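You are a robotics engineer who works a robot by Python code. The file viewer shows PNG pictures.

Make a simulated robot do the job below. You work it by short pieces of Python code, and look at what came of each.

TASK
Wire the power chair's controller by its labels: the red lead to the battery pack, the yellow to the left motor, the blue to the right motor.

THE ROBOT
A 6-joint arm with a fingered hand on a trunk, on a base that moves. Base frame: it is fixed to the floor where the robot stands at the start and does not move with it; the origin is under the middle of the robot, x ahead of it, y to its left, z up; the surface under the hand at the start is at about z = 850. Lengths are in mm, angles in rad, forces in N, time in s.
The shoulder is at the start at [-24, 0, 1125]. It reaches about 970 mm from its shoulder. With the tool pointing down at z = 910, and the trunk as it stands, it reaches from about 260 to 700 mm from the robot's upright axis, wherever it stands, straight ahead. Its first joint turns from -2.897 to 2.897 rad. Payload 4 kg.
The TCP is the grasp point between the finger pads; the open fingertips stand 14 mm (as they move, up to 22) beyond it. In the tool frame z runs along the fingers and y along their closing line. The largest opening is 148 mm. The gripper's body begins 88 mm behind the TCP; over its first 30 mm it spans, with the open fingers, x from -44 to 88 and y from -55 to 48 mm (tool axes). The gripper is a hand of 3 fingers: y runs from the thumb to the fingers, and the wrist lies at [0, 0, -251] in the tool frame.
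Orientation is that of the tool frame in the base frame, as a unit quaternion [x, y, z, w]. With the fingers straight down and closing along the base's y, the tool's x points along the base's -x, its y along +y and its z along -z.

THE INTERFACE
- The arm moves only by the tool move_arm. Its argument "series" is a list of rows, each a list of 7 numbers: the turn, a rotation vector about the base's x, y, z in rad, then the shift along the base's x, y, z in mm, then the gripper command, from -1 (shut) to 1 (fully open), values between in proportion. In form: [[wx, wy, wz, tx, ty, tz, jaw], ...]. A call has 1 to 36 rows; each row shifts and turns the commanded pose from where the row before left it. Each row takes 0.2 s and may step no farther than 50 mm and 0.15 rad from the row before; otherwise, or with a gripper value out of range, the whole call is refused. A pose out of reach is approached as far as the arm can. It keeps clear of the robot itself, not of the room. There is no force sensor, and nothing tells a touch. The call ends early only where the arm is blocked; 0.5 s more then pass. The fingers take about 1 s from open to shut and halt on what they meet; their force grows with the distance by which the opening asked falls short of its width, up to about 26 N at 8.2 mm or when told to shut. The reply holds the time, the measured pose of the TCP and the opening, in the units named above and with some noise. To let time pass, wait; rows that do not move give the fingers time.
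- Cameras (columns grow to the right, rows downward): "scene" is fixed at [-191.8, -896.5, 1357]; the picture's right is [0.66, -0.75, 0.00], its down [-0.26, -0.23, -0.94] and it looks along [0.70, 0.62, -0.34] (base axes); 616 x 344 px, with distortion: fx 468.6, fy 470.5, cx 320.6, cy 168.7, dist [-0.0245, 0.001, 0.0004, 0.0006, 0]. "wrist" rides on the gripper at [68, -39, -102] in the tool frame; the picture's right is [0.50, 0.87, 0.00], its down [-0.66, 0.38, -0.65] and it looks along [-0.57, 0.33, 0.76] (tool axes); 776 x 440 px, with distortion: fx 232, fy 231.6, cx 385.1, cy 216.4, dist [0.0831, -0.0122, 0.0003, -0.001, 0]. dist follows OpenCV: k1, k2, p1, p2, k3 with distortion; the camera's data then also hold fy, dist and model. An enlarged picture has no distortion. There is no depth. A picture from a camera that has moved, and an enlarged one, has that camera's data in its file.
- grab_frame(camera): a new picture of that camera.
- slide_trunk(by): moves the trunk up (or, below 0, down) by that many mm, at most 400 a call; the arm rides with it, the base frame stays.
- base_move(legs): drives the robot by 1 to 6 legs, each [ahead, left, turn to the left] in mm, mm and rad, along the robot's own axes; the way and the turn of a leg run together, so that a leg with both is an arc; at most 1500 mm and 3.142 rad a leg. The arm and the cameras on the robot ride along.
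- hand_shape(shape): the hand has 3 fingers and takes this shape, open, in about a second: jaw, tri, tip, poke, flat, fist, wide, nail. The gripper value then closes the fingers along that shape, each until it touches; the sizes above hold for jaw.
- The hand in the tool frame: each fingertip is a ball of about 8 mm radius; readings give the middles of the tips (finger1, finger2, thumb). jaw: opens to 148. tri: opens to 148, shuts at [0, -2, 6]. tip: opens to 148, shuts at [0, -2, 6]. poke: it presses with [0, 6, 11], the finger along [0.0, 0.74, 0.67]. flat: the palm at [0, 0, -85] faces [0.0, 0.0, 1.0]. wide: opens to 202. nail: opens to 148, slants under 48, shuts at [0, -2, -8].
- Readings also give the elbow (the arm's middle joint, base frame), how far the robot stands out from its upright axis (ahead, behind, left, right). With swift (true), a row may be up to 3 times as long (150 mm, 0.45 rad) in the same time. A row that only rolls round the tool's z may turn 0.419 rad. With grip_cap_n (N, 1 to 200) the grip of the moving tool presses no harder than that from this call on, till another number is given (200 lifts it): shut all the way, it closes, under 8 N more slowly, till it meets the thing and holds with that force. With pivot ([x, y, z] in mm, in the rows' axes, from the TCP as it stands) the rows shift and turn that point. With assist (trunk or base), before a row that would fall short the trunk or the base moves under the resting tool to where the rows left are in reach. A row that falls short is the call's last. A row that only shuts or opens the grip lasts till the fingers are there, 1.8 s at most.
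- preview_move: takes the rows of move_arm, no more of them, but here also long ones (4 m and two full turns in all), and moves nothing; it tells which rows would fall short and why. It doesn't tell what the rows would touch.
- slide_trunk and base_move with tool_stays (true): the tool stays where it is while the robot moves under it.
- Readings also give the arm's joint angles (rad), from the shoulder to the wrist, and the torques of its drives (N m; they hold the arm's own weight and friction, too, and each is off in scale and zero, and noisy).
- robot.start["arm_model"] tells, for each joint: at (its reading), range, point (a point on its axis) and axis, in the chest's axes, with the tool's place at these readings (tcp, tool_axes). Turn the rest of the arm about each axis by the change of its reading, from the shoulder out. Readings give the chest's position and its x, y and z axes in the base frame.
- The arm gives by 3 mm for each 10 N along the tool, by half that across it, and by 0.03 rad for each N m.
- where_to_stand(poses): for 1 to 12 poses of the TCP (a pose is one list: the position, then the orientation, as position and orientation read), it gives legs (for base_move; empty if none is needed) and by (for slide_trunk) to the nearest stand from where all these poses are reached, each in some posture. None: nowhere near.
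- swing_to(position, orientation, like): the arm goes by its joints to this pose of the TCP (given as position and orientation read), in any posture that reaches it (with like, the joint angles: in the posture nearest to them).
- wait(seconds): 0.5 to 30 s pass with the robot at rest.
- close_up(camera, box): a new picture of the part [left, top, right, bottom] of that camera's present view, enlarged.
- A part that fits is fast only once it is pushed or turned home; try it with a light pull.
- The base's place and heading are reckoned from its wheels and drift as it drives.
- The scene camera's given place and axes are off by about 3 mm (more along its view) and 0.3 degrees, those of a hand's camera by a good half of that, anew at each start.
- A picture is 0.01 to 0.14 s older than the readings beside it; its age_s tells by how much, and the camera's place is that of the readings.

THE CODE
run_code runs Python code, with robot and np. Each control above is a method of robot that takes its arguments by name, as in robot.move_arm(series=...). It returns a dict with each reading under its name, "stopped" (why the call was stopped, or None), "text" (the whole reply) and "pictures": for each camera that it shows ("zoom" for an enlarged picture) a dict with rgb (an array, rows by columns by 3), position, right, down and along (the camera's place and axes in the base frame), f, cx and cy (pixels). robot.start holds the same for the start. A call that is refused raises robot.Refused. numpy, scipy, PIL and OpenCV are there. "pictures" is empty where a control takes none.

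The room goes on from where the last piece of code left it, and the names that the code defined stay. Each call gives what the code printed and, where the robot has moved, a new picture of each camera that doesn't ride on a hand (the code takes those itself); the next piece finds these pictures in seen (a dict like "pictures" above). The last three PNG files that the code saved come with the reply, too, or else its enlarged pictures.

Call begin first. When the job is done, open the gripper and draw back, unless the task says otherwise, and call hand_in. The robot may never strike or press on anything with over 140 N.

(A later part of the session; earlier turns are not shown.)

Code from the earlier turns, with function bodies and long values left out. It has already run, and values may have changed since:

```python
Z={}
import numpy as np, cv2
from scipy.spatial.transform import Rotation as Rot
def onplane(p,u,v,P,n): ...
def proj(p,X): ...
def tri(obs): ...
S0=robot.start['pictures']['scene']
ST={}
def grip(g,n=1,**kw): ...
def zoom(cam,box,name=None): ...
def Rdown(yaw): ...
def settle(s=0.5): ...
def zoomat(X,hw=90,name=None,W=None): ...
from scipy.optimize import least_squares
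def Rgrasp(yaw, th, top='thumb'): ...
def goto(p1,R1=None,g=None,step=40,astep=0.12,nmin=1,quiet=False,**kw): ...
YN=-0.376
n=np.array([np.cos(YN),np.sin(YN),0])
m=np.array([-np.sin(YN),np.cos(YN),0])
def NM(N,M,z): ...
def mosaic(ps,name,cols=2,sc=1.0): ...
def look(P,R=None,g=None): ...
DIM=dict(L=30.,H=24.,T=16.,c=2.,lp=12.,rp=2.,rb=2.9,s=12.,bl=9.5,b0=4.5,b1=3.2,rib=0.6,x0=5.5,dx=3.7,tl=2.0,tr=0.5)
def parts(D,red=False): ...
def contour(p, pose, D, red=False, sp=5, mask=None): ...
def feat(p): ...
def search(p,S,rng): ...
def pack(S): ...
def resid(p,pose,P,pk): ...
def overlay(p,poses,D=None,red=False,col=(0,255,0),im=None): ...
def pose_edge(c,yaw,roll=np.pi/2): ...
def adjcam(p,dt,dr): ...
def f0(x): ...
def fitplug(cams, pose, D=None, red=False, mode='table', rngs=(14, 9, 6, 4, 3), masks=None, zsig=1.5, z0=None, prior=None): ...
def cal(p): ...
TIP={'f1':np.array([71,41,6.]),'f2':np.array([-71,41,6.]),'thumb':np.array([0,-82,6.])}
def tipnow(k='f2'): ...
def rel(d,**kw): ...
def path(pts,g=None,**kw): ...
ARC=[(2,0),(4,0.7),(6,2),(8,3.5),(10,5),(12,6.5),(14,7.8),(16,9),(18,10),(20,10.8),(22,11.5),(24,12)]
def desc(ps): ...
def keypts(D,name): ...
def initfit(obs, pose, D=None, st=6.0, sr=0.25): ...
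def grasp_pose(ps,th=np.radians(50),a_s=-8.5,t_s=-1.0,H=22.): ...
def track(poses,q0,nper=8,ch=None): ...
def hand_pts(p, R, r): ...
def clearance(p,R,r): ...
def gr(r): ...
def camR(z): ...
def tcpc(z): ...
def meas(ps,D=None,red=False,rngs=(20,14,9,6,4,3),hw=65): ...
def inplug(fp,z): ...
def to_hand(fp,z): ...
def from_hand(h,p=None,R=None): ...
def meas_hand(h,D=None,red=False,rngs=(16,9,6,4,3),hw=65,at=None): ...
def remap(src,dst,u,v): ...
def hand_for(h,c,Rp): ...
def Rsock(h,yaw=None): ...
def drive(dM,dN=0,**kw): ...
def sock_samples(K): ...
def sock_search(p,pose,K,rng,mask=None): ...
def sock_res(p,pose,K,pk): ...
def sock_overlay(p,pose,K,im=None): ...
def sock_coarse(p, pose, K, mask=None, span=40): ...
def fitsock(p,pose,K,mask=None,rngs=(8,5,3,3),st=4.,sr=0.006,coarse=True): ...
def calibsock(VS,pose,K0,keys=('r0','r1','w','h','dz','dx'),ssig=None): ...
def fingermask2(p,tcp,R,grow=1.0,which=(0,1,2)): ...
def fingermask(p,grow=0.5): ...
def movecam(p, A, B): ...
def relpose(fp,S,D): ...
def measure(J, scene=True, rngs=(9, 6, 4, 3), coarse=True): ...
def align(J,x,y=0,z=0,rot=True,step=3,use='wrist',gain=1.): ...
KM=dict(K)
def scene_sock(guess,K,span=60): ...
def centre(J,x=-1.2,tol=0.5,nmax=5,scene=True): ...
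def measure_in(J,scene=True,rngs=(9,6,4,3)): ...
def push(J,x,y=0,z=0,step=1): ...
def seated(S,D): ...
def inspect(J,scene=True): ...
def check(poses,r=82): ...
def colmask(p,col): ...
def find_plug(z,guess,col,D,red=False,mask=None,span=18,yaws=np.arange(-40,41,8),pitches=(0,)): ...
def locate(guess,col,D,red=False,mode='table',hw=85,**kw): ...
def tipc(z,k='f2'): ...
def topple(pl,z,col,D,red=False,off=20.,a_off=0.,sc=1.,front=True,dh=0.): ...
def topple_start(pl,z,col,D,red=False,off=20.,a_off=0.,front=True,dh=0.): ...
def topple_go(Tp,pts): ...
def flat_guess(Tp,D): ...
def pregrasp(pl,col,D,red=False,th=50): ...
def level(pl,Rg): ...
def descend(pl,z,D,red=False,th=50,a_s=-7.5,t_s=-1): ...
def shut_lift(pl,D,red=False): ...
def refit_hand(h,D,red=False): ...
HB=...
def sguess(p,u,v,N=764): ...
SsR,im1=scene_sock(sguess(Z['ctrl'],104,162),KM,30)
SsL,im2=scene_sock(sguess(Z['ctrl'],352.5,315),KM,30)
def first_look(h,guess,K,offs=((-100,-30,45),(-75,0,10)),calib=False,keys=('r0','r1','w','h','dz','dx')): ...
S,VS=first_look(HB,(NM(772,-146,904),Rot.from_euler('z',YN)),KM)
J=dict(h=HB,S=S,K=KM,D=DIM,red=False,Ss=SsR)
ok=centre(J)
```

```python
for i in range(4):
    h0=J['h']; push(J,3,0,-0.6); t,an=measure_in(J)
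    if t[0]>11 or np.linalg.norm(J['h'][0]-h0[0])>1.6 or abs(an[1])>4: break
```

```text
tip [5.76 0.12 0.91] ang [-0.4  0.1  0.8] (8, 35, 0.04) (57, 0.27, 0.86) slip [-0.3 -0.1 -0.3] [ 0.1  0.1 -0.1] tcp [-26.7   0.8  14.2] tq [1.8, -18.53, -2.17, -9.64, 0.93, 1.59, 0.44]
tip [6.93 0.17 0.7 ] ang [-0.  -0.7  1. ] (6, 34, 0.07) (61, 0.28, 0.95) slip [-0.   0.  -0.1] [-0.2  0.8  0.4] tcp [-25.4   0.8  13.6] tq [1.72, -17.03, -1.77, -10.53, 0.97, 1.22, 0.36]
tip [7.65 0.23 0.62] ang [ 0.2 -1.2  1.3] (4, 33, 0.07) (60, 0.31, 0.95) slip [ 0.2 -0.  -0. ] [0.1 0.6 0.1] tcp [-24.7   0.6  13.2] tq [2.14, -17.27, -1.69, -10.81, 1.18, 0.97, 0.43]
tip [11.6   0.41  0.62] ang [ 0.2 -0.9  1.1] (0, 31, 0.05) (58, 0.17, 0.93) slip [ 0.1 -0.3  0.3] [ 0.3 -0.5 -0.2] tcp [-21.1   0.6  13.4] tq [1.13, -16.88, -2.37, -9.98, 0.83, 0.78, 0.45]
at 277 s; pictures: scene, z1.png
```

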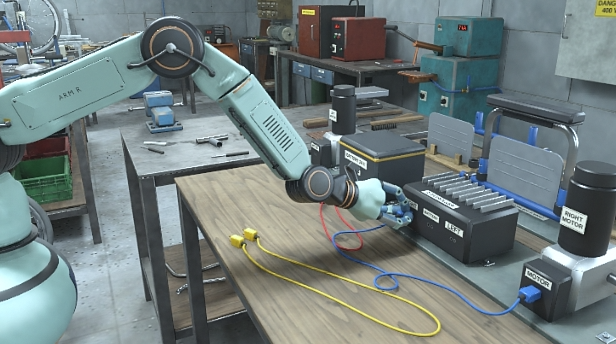

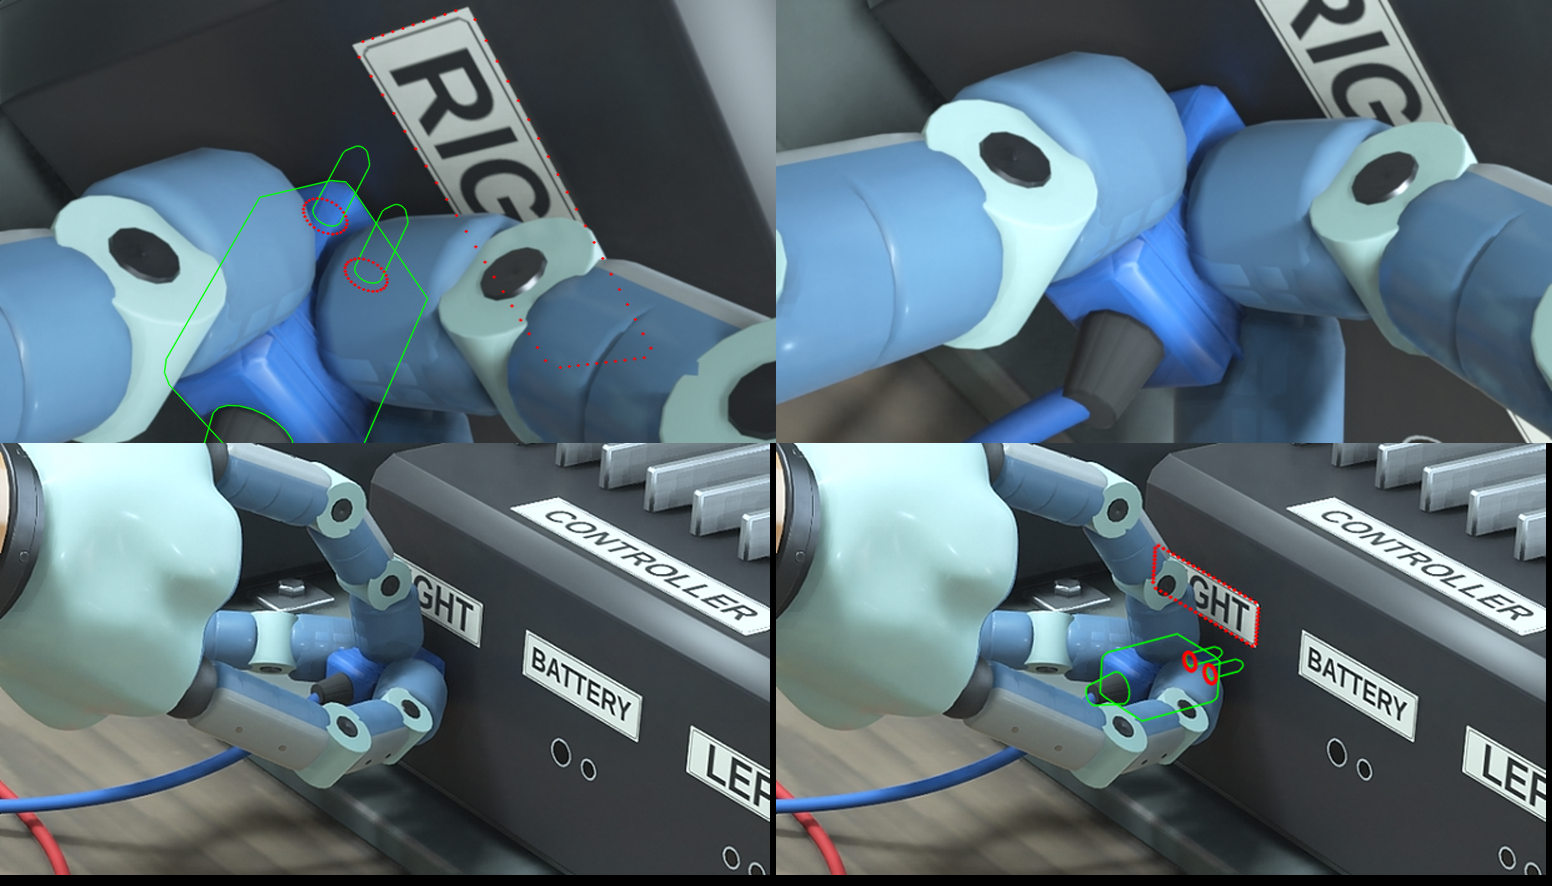

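```python
push(J,1.5); measure_in(J)
push(J,-8,0,1.5,step=2); measure_in(J)
push(J,-2,0,0.3); measure_in(J)
def release(J,r=22):
    rel(J['S'][1].apply([-1,0,0]),g=gr(r-2),quiet=True)
    rel(J['S'][1].apply([-4,0,0]),g=gr(r+5),step=1,quiet=True); print(ST['r']['fingertips'],ST['r']['joint torques'])
    rel(J['S'][1].apply([-24,0,12]),step=4,quiet=True)
    grip(gr(40)); inspect(J)
```

```text
tip [11.61  0.41  0.93] ang [ 0.1 -1.1  0.7] (0, 30, 0.06) (66, 0.36, 0.97) slip [-0.2  0.2 -0.5] [-0.6  0.1  0.1] tcp [-20.6   0.9  13.5] tq [0.75, -16.96, -2.09, -11.27, 0.9, 1.3, 0.4]
tip [11.64  0.34  0.58] ang [ 0.2 -0.9  0.8] (0, 30, 0.06) (55, 0.15, 0.96) slip [0.1 0.2 0.8] [ 0.2 -0.3  0.1] tcp [-21.4   1.   13.4] tq [3.06, -15.83, -1.94, -5.55, 0.71, 0.06, 0.4]
tip [11.54  0.31  0.57] ang [ 0.1 -1.2  1. ] (0, 32, 0.06) (58, 0.19, 0.98) slip [0.3 0.3 0.1] [-0.1  0.4 -0.1] tcp [-21.8   1.   12.9] tq [4.05, -15.08, -1.53, -4.4, 0.81, -0.63, 0.33]
at 282 s; pictures: scene, z1.png
```

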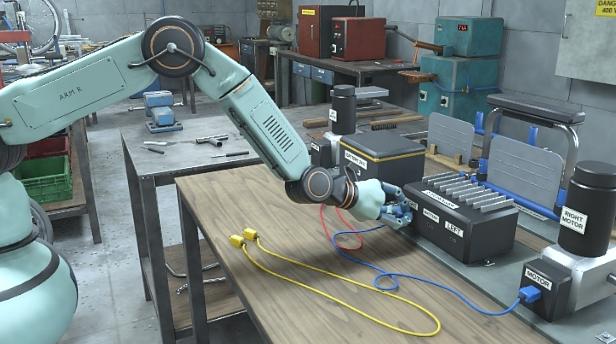

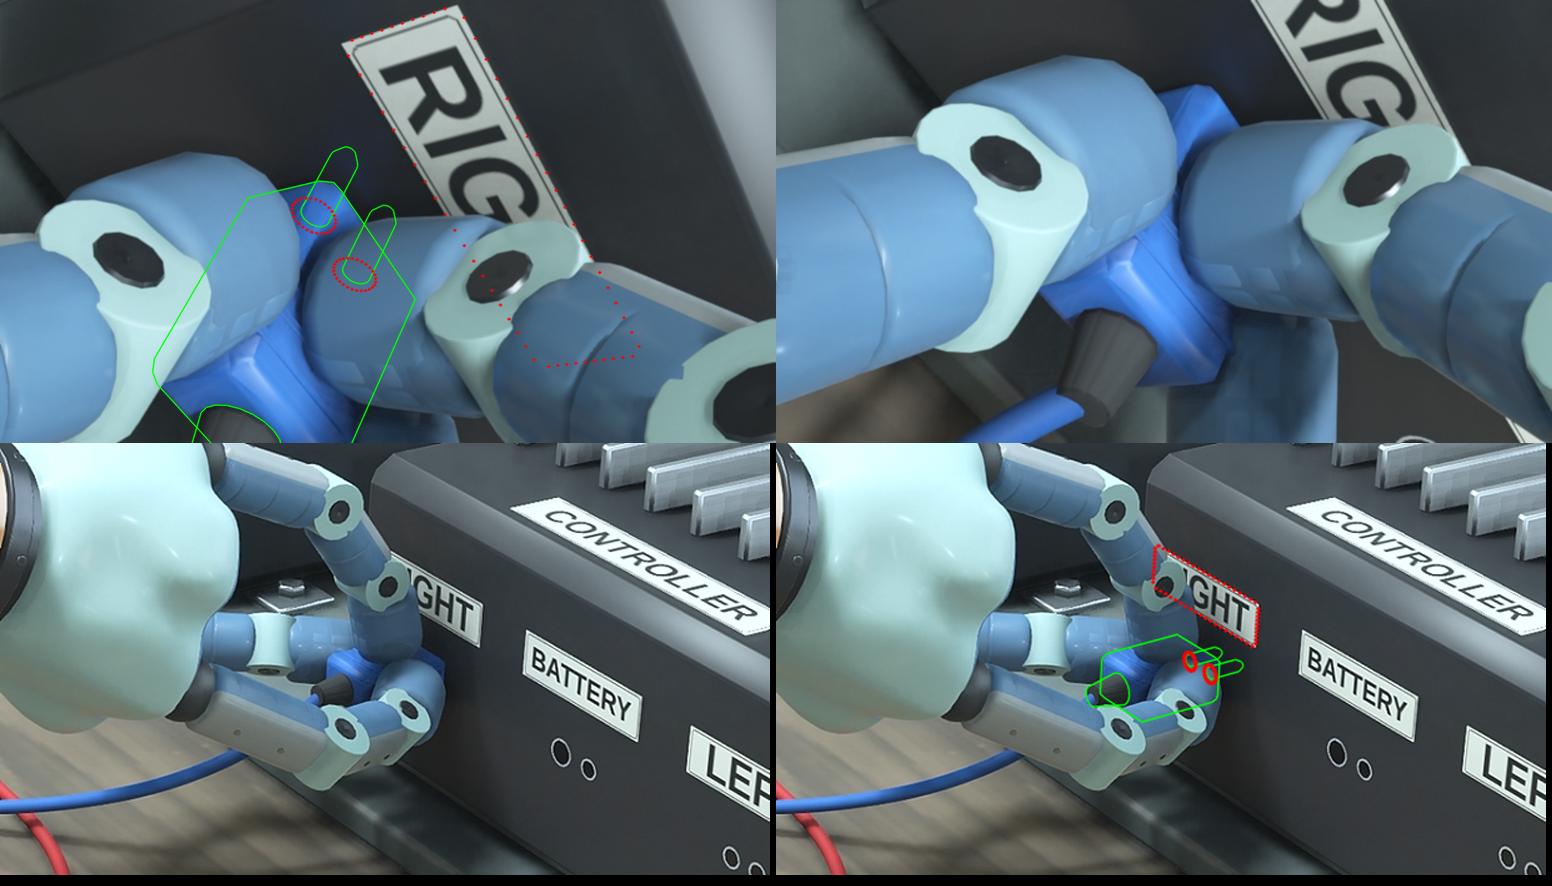

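```python
push(J,2.5); release(J); JB2=dict(J)
```

```text
[[23.2, 13.5, 6.1], [-23.5, 13.6, 6.2], [0.1, -27.1, 5.7]] [1.86, -18.34, -2.02, -7.65, 0.67, 1.59, 0.39]
front face rel socket [-0.02 -0.    0.34] ang [ 0.1 -0.4  0.5] (0, 54, 0.04) (102, 0.1, 1.0)
at 289 s; pictures: scene, z1.png
```

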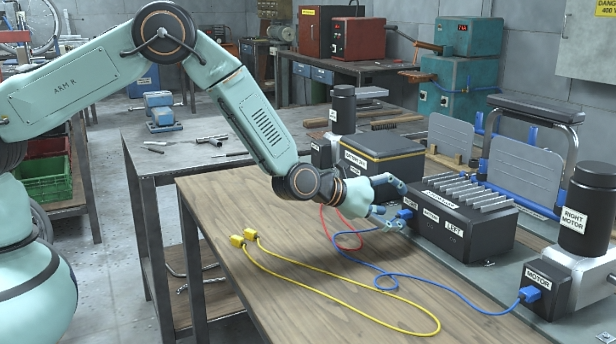

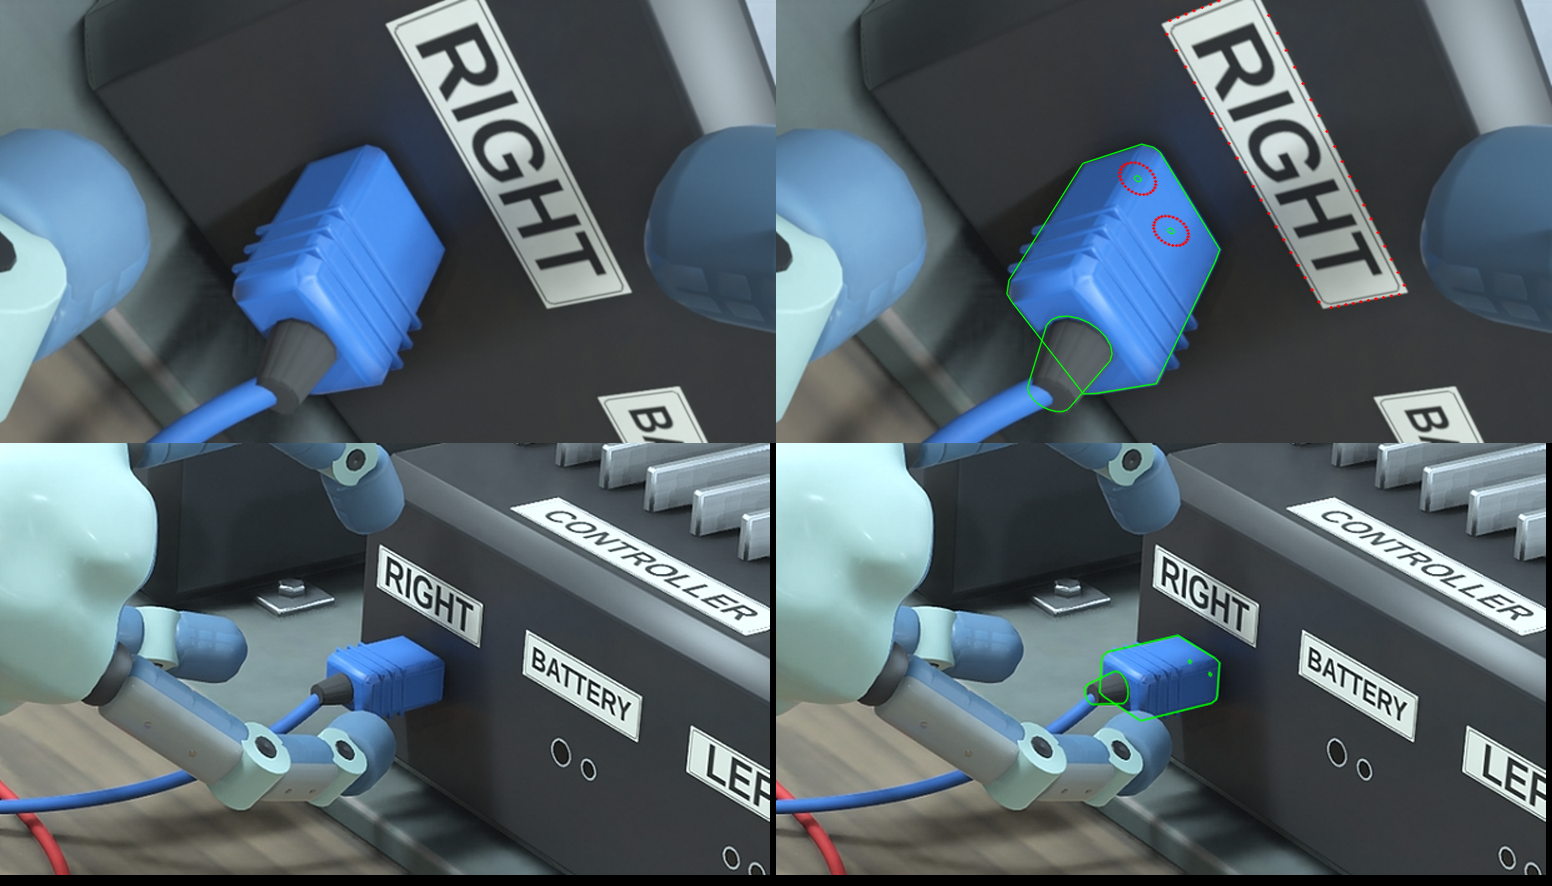

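```python
push(J,-30,0,40,step=10)
SB=(J['S'][0]-70*m,J['S'][1]); VS=[]
for dN,dM,dz in [(-90,0,60),(-90,-50,50),(-100,20,40)]:
    P=SB[0]+NM(dN,dM,dz); print(clearance(P,ST['cR'],40)[0]); goto(P,step=15,quiet=True); settle()
    z=cal(zoomat(SB[0]+[0,0,10],80)); z['mask']=fingermask(z,2.5); VS.append(z)
KB0=dict(KM); KB0.update(s=12.,r0=3.9)
KB,SB,ps=calibsock(VS,SB,KB0,keys=('s','r0','r1','dy'))
ims=[sock_overlay(v,q,KB) for v,q in zip(VS,ps)]
goto(NM(600,-60,1080),quiet=True)
SsB,im=scene_sock(sguess(Z['ctrl'],221,233),KB,30)
mosaic(ims+[zoom('scene',[290,170,500,310])],'z1.png')
```

```text
(70.1, 0, 1)
(66.1, 0, 1)
(65.5, 11, 7)
{'s': 11.98, 'r0': 3.85, 'r1': 2.83, 'w': 50.1, 'h': 14.15, 'dz': 24.03, 'dy': -0.05, 'dx': -0.18} c=[ 638.5 -482.8  905.2] NM=[ 771.1 -214.6  905.2] yaw=-22.0 pitchup=-0.0 h_z=-0.0
[[-0.61  0.15 -0.14  0.08 -0.08 -0.06]
 [ 0.54 -0.05  0.69 -0.12 -0.09  0.03]
 [ 0.06 -0.09 -0.55 -0.01 -0.05  0.01]]
[(116, 0.15), (106, 0.13), (112, 0.11)]
scene sock c=[ 631.3 -480.1  902.5] NM=[ 763.5 -214.7  902.5] yaw=-21.6 pitchup=-0.0 h_z=-0.2 (56, 60, 0.09)
at 297 s; pictures: scene, z1.png
```

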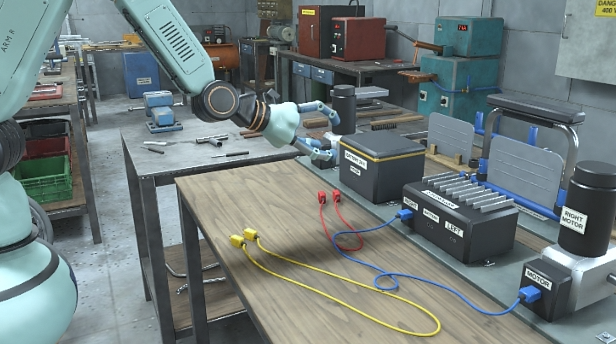

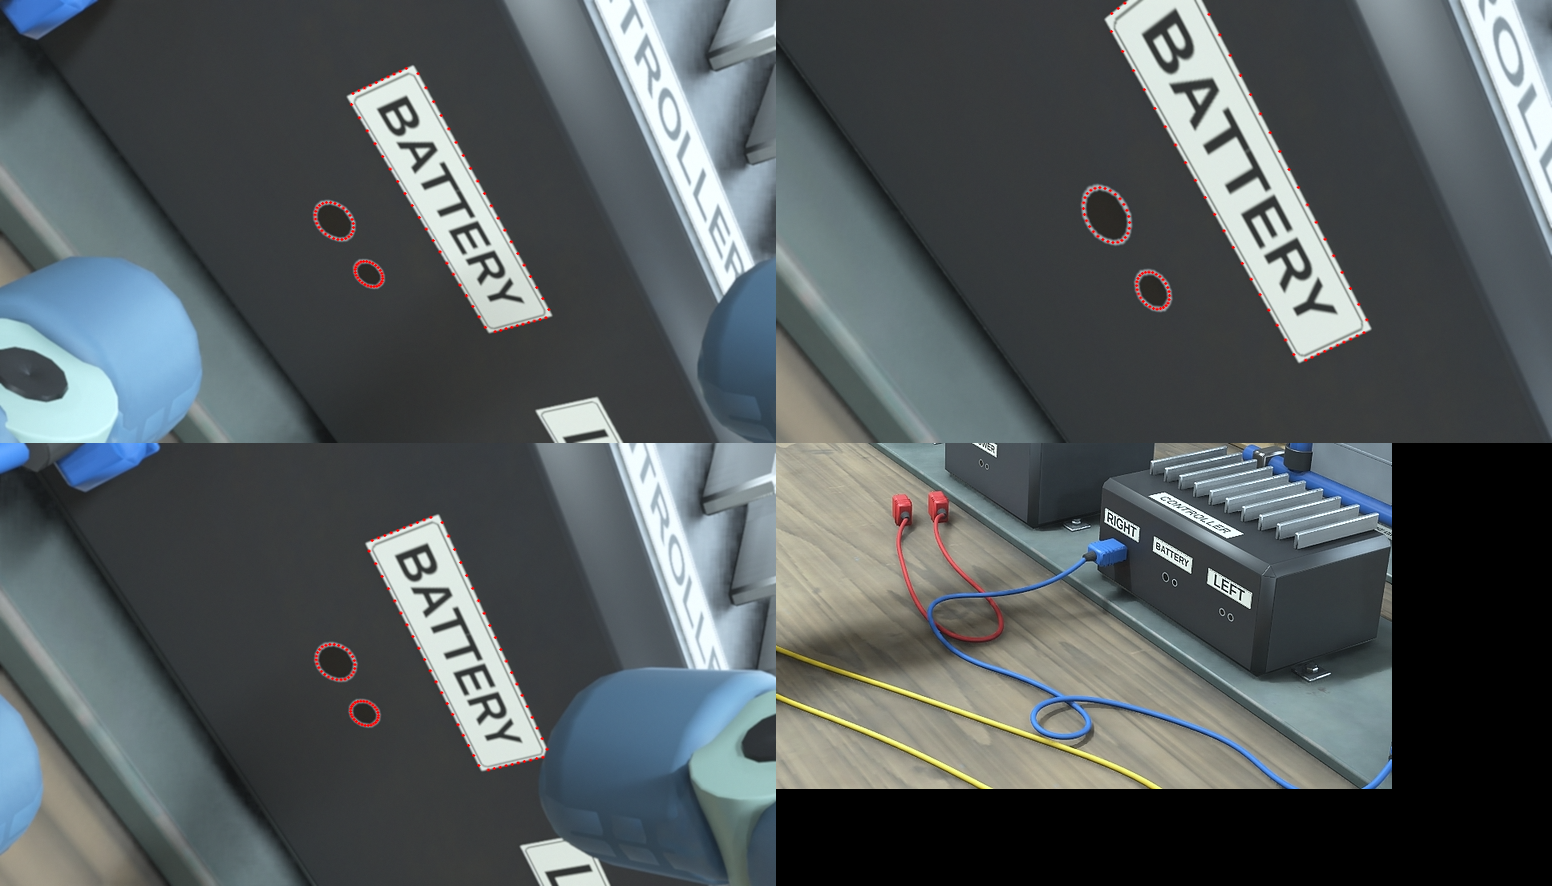

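```python
CRd=NM(695,108,863); VR=[]
plan=[(NM(600,0,1060),Rdown(-0.9))]
print(check(plan,82))
goto(*plan[0],g=0.3,quiet=True)
for yaw,P in [(-1.0,NM(665,108,925)),(0.2,NM(675,75,925)),(-2.0,NM(675,135,925))]:
    R=Rdown(yaw)
    if not check([(P+[0,0,20],R),(P,R)],58): break
    goto(P+[0,0,20],R,quiet=True); W=look(P,R); z=cal(zoomat(CRd,70,W=W)); z['mask']=fingermask2(z,tcpc(z),z['R'],2); VR.append(z)
mosaic(VR,'z1.png')
```

```text
ik err 0.0 min|J6| 0.56 J5 0.06 2.13 J7 -1.57 -0.99 max step 0.65 end [ 0.44  0.62  0.    1.12  0.06  1.28 -1.13]
clear (95.2, 6, 0)
True
ik err 0.0 min|J6| 1.23 J5 0.04 0.06 J7 -1.08 -0.85 max step 0.09 end [ 0.27  0.99  0.    0.79  0.04  1.23 -0.85]
clear (28.9, 8, 0)
ik err 0.0 min|J6| 1.24 J5 0.04 0.04 J7 -2.1 -1.06 max step 0.21 end [ 0.32  1.03  0.    0.72  0.04  1.27 -2.1 ]
clear (27.3, 8, 0)
ik err 0.0 min|J6| 1.28 J5 0.03 0.04 J7 -1.72 0.19 max step 0.38 end [0.23 1.06 0.   0.64 0.03 1.31 0.19]
clear (19.4, 8, 0)
at 313 s; pictures: scene, z1.png
```

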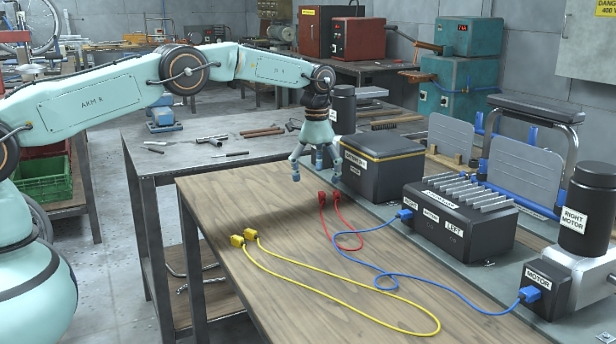

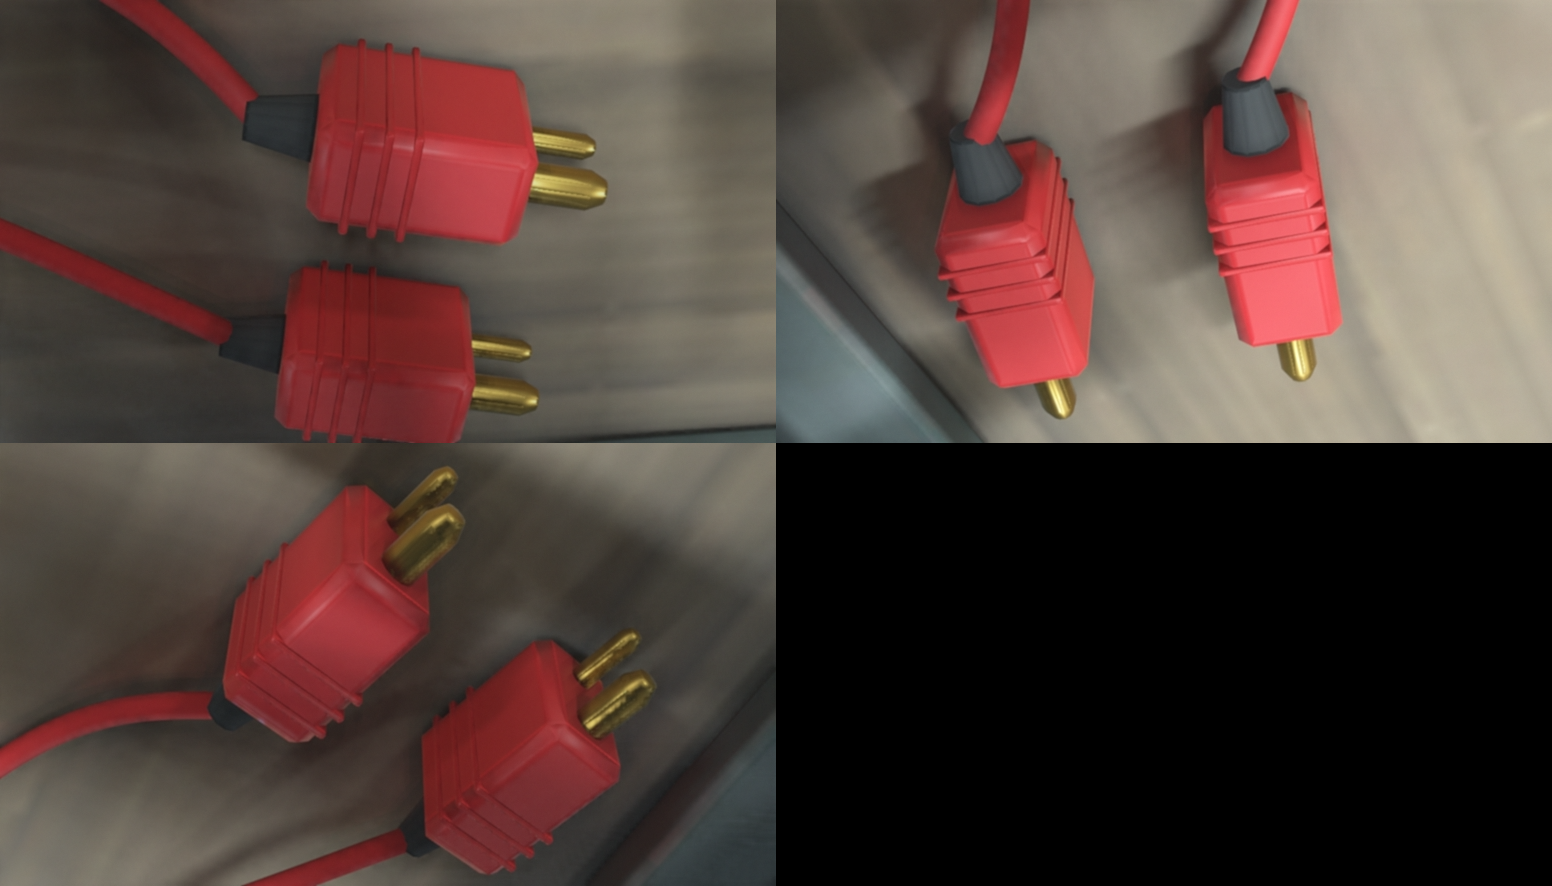

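```python
V=VR
for v in V: feat(v)
T={'r1u':[(V[0],607,190),(V[1],1300-776,378),(V[2],458,512-443)],'r1l':[(V[0],596,147),(V[2],452,471-443)],
'r2u':[(V[0],538,399),(V[1],1062-776,414),(V[2],650,678-443)],'r2l':[(V[0],531,351),(V[2],635,634-443)],
'r1b':[(V[0],245,120),(V[1],1247-776,78)],'r2b':[(V[0],221,338),(V[1],972-776,132)]}
X={}
for k,v in T.items(): X[k],e=tri(v); print(k,X[k],e)
PR=[]
for b in('r1','r2'):
    tip=(X[b+'u']+X[b+'l'])/2; d=tip-X[b+'b']; yaw=np.arctan2(d[1],d[0]); print(np.linalg.norm(d),np.degrees(yaw))
    PR.append(pose_edge(tip-27.5*np.array([np.cos(yaw),np.sin(yaw),0]),yaw))
keys=['L','H','T','c','lp','rp','rb','bl','b0','b1']
D0=dict(DIM); D0.update(L=32,H=26,T=16,s=12,rb=2.85)
def unpack(x):
    D=dict(D0); D.update({k:D0[k]+x[i] for i,k in enumerate(keys)}); o=len(keys)
    poses=[(PR[b][0]+[x[o+3*b],x[o+3*b+1],x[o+6]],Rot.from_euler('z',x[o+3*b+2]/50)*PR[b][1]) for b in range(2)]; o+=7
    cams=[adjcam(v,x[o+6*i:o+6*i+3],x[o+6*i+3:o+6*i+6]/300) for i,v in enumerate(V)]
    return D,poses,cams
x=np.zeros(len(keys)+7+6*len(V)); sig=np.r_[np.full(len(keys),2.),np.full(7,20.),np.tile([.8,.8,.8,.4,.4,.4],len(V))]
for rng in [14,10,7,5,4,3]:
    D,poses,cams=unpack(x)
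    PK=[[pack(search(c,contour(c,ps,D,True),rng)) for ps in poses] for c in cams]
    def f1(x):
        D,poses,cams=unpack(x); P=parts(D,True)
        r=np.concatenate([resid(c,ps,P,pk) for c,pks in zip(cams,PK) for ps,pk in zip(poses,pks)])/max(1,rng/4)
        return np.r_[np.sign(r)*np.sqrt(np.log1p(r*r))/1.5,x/sig]
    x=least_squares(f1,x,max_nfev=15).x
D,poses,cams=unpack(x)
print({k:round(float(v),2) for k,v in D.items()}); print([desc(p) for p in poses]); print(x[len(keys)+7:].reshape(-1,6))
mosaic([overlay(c,poses,D,True) for c in cams],'z1.png')
```

```text
r1u [ 690.555 -123.463  868.596] [0.77, 0.8, 0.06]
r1l [ 690.259 -123.722  855.806] [0.08, 0.08]
r2u [ 722.586 -147.662  868.597] [0.55, 0.64, 0.15]
r2l [ 722.178 -147.903  856.072] [0.11, 0.11]
r1b [ 658.678 -165.13   863.907] [0.3, 0.3]
r2b [ 690.798 -189.075  863.992] [0.47, 0.47]
52.29671118875405 52.62520556257801
52.01353594087095 52.58814354967928
{'L': 30.04, 'H': 25.9, 'T': 15.95, 'c': 1.96, 'lp': 11.58, 'rp': 0.77, 'rb': 2.84, 's': 12.0, 'bl': 9.96, 'b0': 4.91, 'b1': 3.14, 'rib': 0.6, 'x0': 6.0, 'dx': 3.5, 'tl': 1.7, 'tr': 0.55}
['c=[ 674.  -145.3  863.1] NM=[680.3 112.4 863.1] yaw=53.1 pitchup=0.0 h_z=90.0', 'c=[ 706.  -169.1  863.3] NM=[718.8 101.9 863.3] yaw=53.4 pitchup=0.0 h_z=90.0']
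[[ 0.334  0.325  0.272 -0.193  0.07  -0.199]
 [ 0.269 -0.248  0.063  0.015  0.114 -0.035]
 [-0.262  0.27  -0.031 -0.392 -0.022  0.335]]
at 313 s; pictures: z1.png
```

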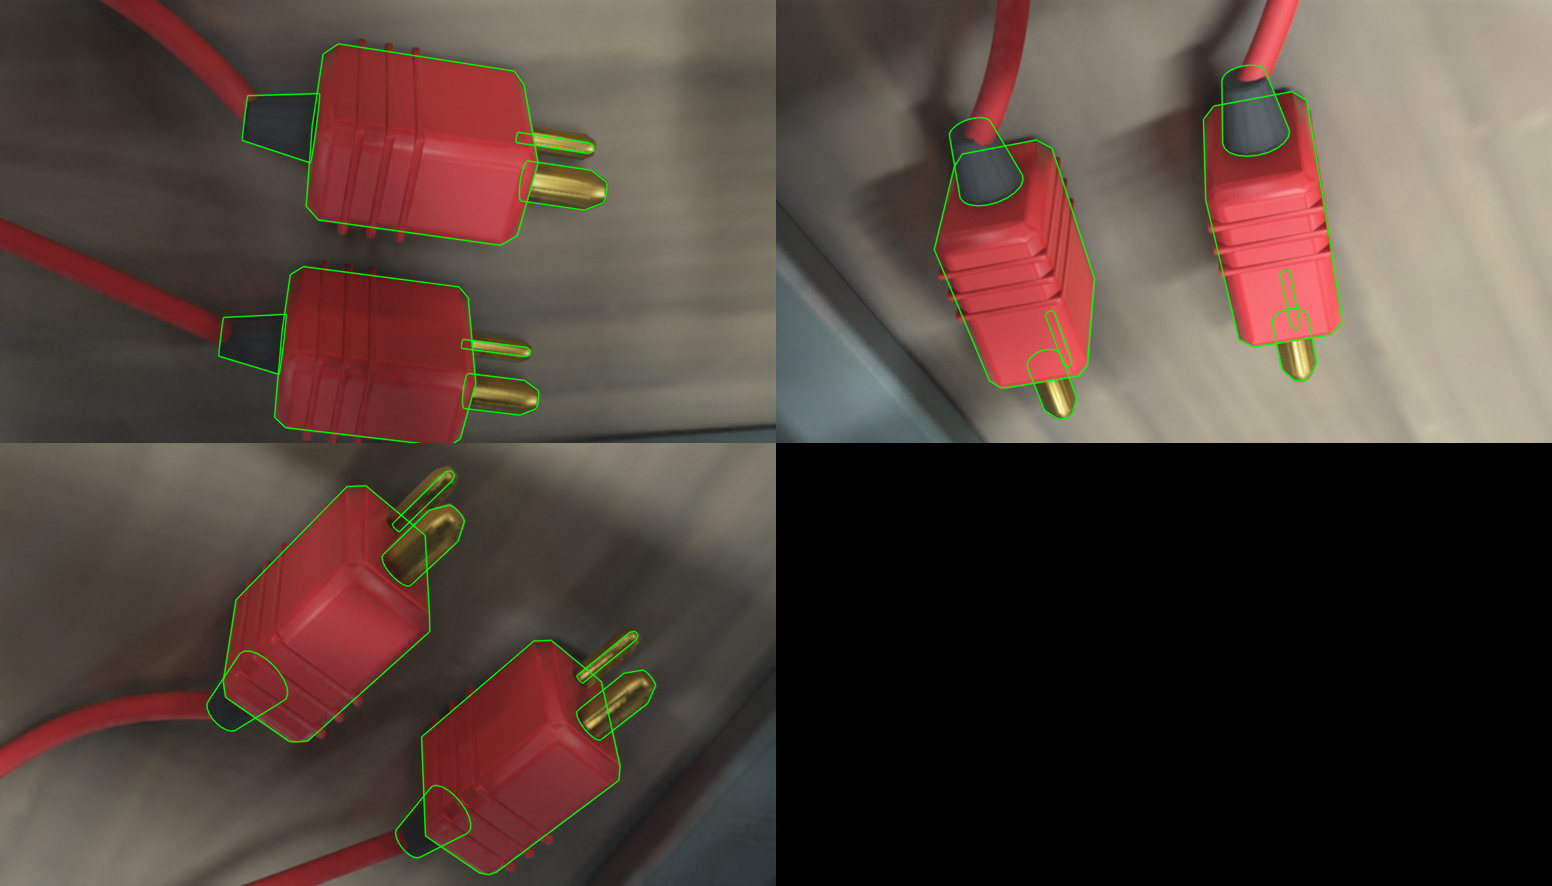

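```python
DR=dict(DIM); DR.update(H=26.,T=16.,s=12.,rb=2.85); PR=poses
yr=np.radians(53.2); ar=np.array([np.cos(yr),np.sin(yr),0]); lr=np.array([-ar[1],ar[0],0])
Rt=Rgrasp(yr,np.radians(-12),'f2'); tg=(PR[0][0]+PR[1][0])/2; tg[2]=850
Pt=tg+[0,0,60]-Rt.apply(TIP['f2'])
plan=[(NM(640,100,960),ST['cR']),(Pt+[0,0,20],Rt),(Pt,Rt)]
print(check(plan+[(Pt-[0,0,38],Rt)],82))
goto(*plan[0],quiet=True); goto(*plan[1],quiet=True); goto(*plan[2],g=1,quiet=True)
R1p,z=locate(PR[0],'r',DR,True,span=5,yaws=[0],hw=65)
Tp=topple_start(R1p,z,'r',DR,True,off=20,a_off=0,front=False,dh=4)
settle(); c=proj(S0,tg)[0]
mosaic([z['ov'],Tp['z']['ov'],zoomat(tg,70),zoom('scene',[c[0]-52,c[1]-40,c[0]+52,c[1]+18])],'z1.png')
```

```text
ik err 0.0 min|J6| 1.19 J5 -0.16 0.04 J7 -2.28 0.18 max step 0.41 end [ 0.31  1.19  0.    0.49 -0.16  1.41 -2.25]
clear (14.0, 5, 7)
True
  plug c=[ 673.4 -145.7  861.9] NM=[679.9 111.7 861.9] yaw=53.1 pitchup=0.0 h_z=90.0 (93, 0.26, 1.0)
  plug c=[ 673.9 -145.8  862.5] NM=[680.3 111.9 862.5] yaw=53.2 pitchup=0.0 h_z=90.0 (97, 0.23, 1.0)
  tip err [ -0.1  -0.3 -17.4]
  plug c=[ 673.5 -146.2  862.7] NM=[680.2 111.4 862.7] yaw=53.1 pitchup=0.0 h_z=90.0 (82, 0.24, 0.99)
  tip err [ 0.7 -0.9 -2.3]
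at 325 s; pictures: scene, z1.png
```

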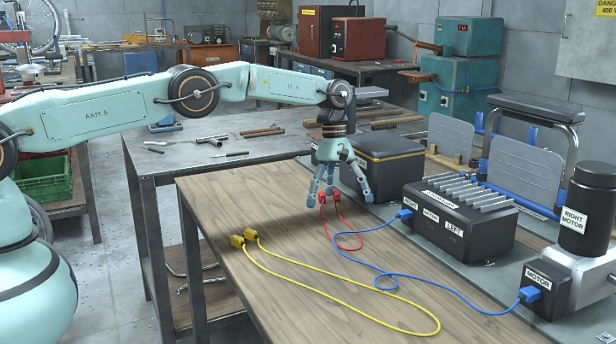

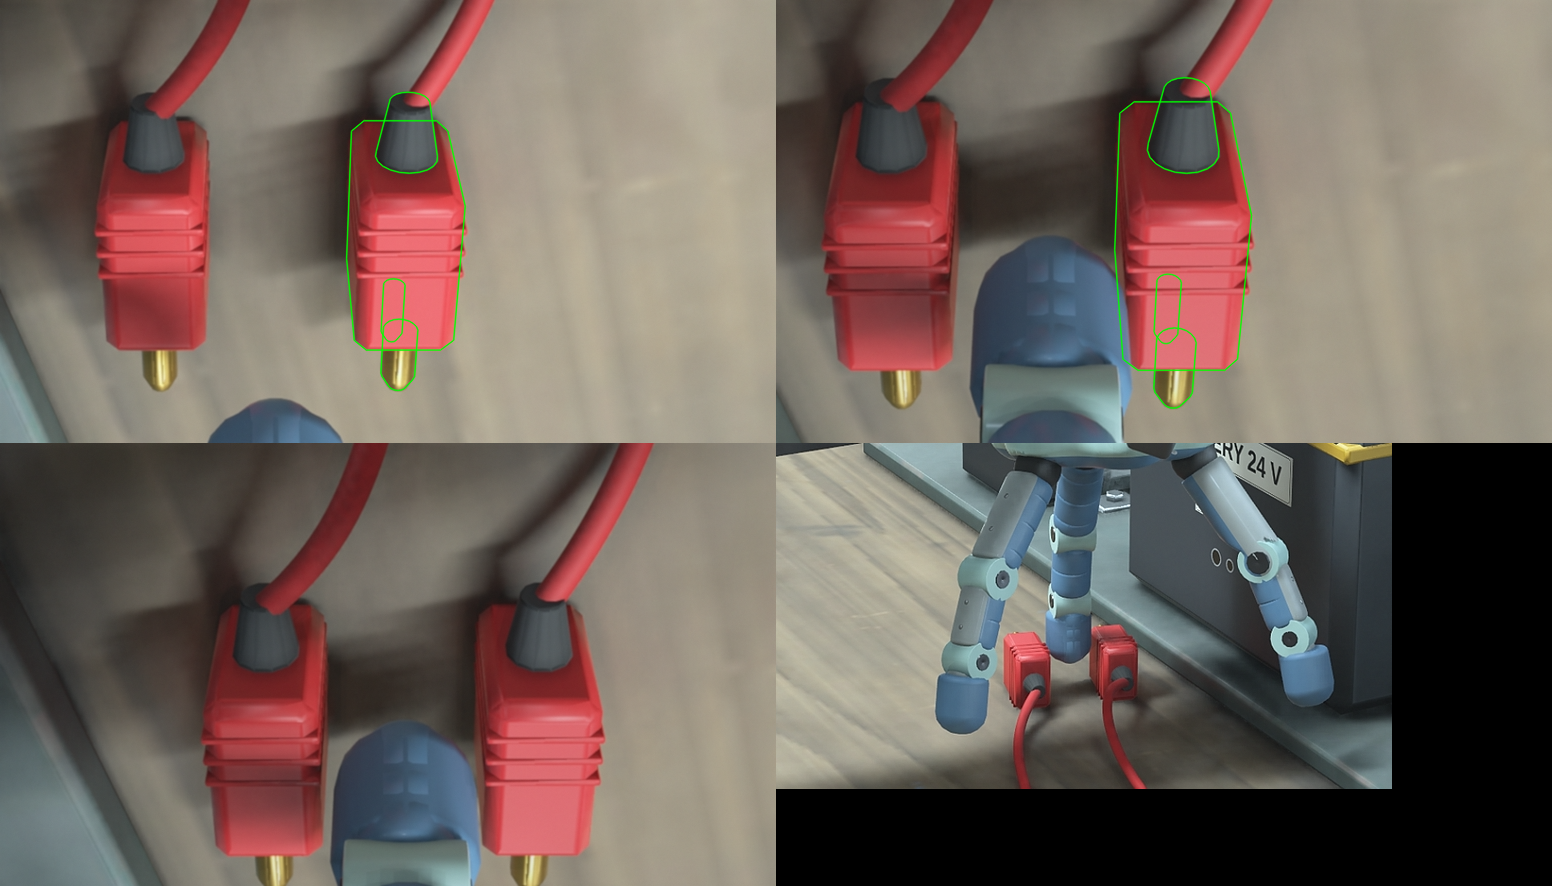

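```python
ARCR=[(s*1.09,h) for s,h in ARC]+[(28.3,11.8),(30.5,11),(32.7,10),(35,8.8)]
ENDR=[(37,7.6),(39,6.4),(40.5,5.4),(41.5,4.5)]
ims=[topple_go(Tp,ARCR[:12]),topple_go(Tp,ARCR[12:]),topple_go(Tp,ENDR)]
ims.append(zoom('scene',[c[0]-52,c[1]-40,c[0]+52,c[1]+18]))
mosaic(ims,'z1.png')
```

```text
tip 4.8 34.4
  tip 14.7 29.7
  tip 19.5 25.8
at 331 s; pictures: scene, z1.png
```

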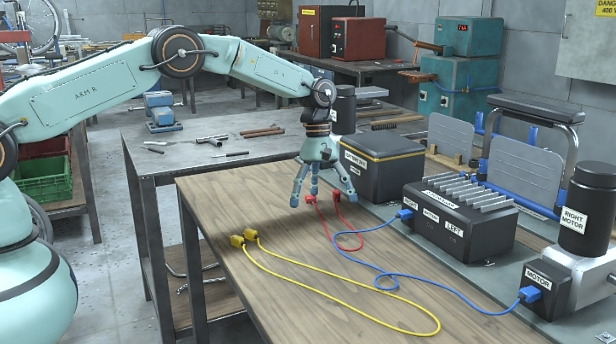

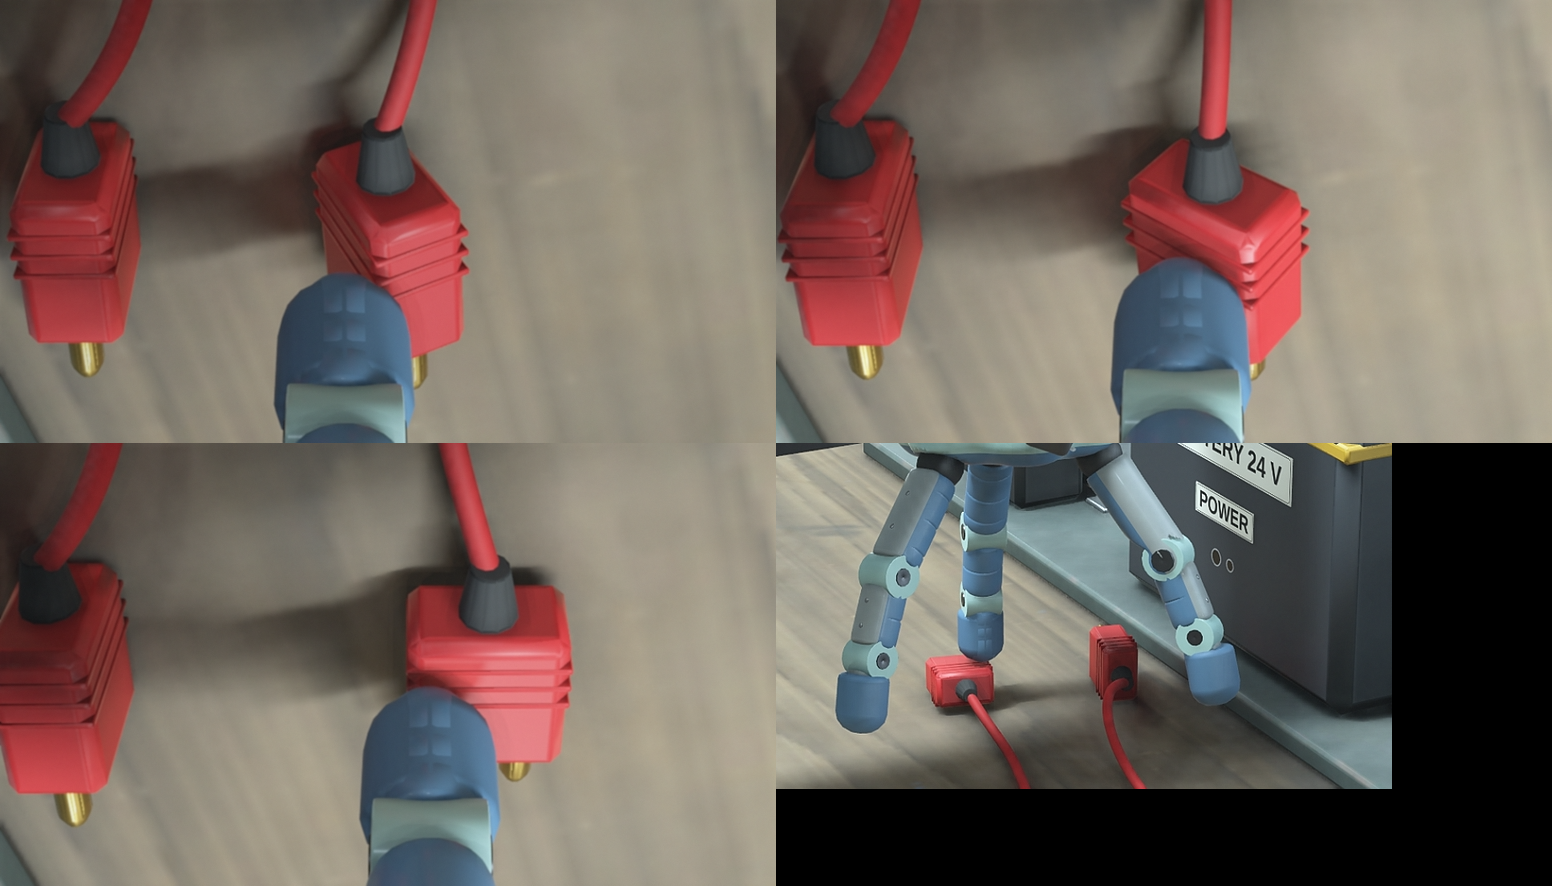

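```python
rel([0,0,24],step=4,quiet=True); settle(1)
g=flat_guess(Tp,DR); g=(g[0]+5*Tp['l'],g[1])
R1f,z=locate(g,'r',DR,True,mode='free',pitches=(0,12),yaws=np.arange(-24,25,8),span=12)
R1f,z2=pregrasp(R1f,'r',DR,True)
mosaic([z['ov'],z2['ov']],'z1.png')
```

```text
plug c=[ 650.7 -125.8  859. ] NM=[651.4 122.  859. ] yaw=53.4 pitchup=-6.9 h_z=0.1 (100, 0.26, 0.98)
ik err 1.22 min|J6| 1.03 J5 -0.17 1.0 J7 -2.23 -0.89 max step 0.36 end [ 0.5   0.94  0.    1.21  1.    1.03 -0.99]
clear (25.5, 5, 7)
Traceback (most recent call last):
  File "code64", line 6, in <module>
    mosaic([z['ov'],z2['ov']],'z1.png')
                    ~~^^^^^^
TypeError: 'NoneType' object is not subscriptable
at 334 s; pictures: scene, 699_zoom.png, 701_zoom.png
```

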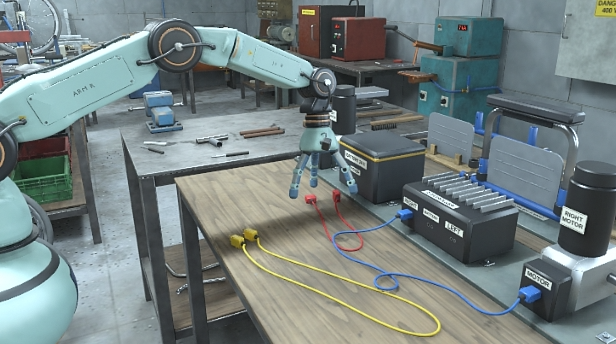

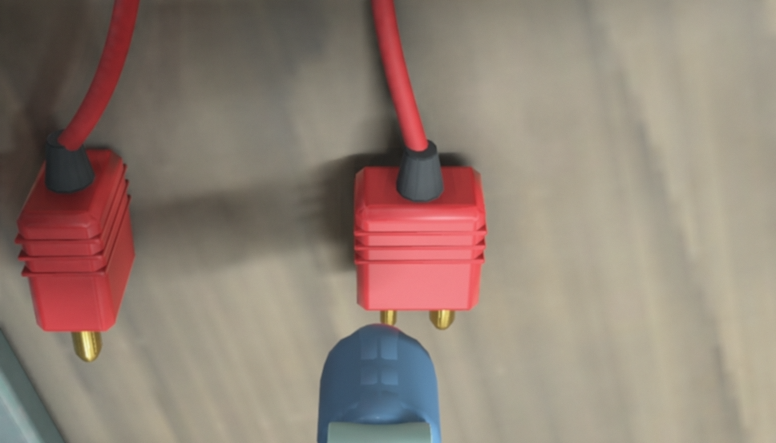

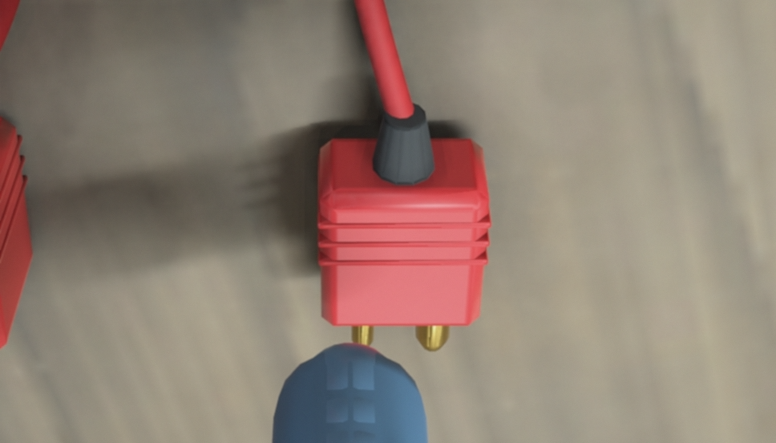

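```python
def pregrasp(pl,col,D,red=False,th=50,first=None):
    Pg,Rg=grasp_pose(pl,np.radians(th),a_s=-7.5,H=D['H'])
    ps_=[(ST['cp']+(np.array([0,0,60.]) if first is None else first),ST['cR']),(Pg+[0,0,100],Rg),(Pg+[0,0,30],Rg)]
    if not check(ps_,40): raise RuntimeError('path')
    r=(D['H']/2+8)/0.866
    goto(*ps_[0],quiet=True); goto(*ps_[1],g=gr(r+11),quiet=True); goto(*ps_[2],step=15,quiet=True)
    return locate(pl,col,D,red,mode='free',span=8,yaws=[-4,0,4],hw=65)
R1f,z=locate(g,'r',DR,True,mode='free',pitches=(0,12),yaws=np.arange(-24,25,8),span=12)
R1f,z2=pregrasp(R1f,'r',DR,True,th=47,first=NM(-50,0,50))
mosaic([z['ov'],z2['ov']],'z1.png')
```

```text
plug c=[ 650.7 -125.8  859. ] NM=[651.4 122.  859. ] yaw=53.4 pitchup=-6.9 h_z=0.1 (100, 0.27, 0.99)
ik err 0.0 min|J6| 1.01 J5 -0.17 0.94 J7 -2.2 -0.84 max step 0.27 end [ 0.48  0.93  0.    1.2   0.94  1.01 -0.93]
clear (25.8, 5, 7)
  plug c=[ 652.1 -125.   860.1] NM=[652.4 123.2 860.1] yaw=53.7 pitchup=-6.9 h_z=0.6 (203, 0.27, 0.98)
at 342 s; pictures: scene, z1.png
```

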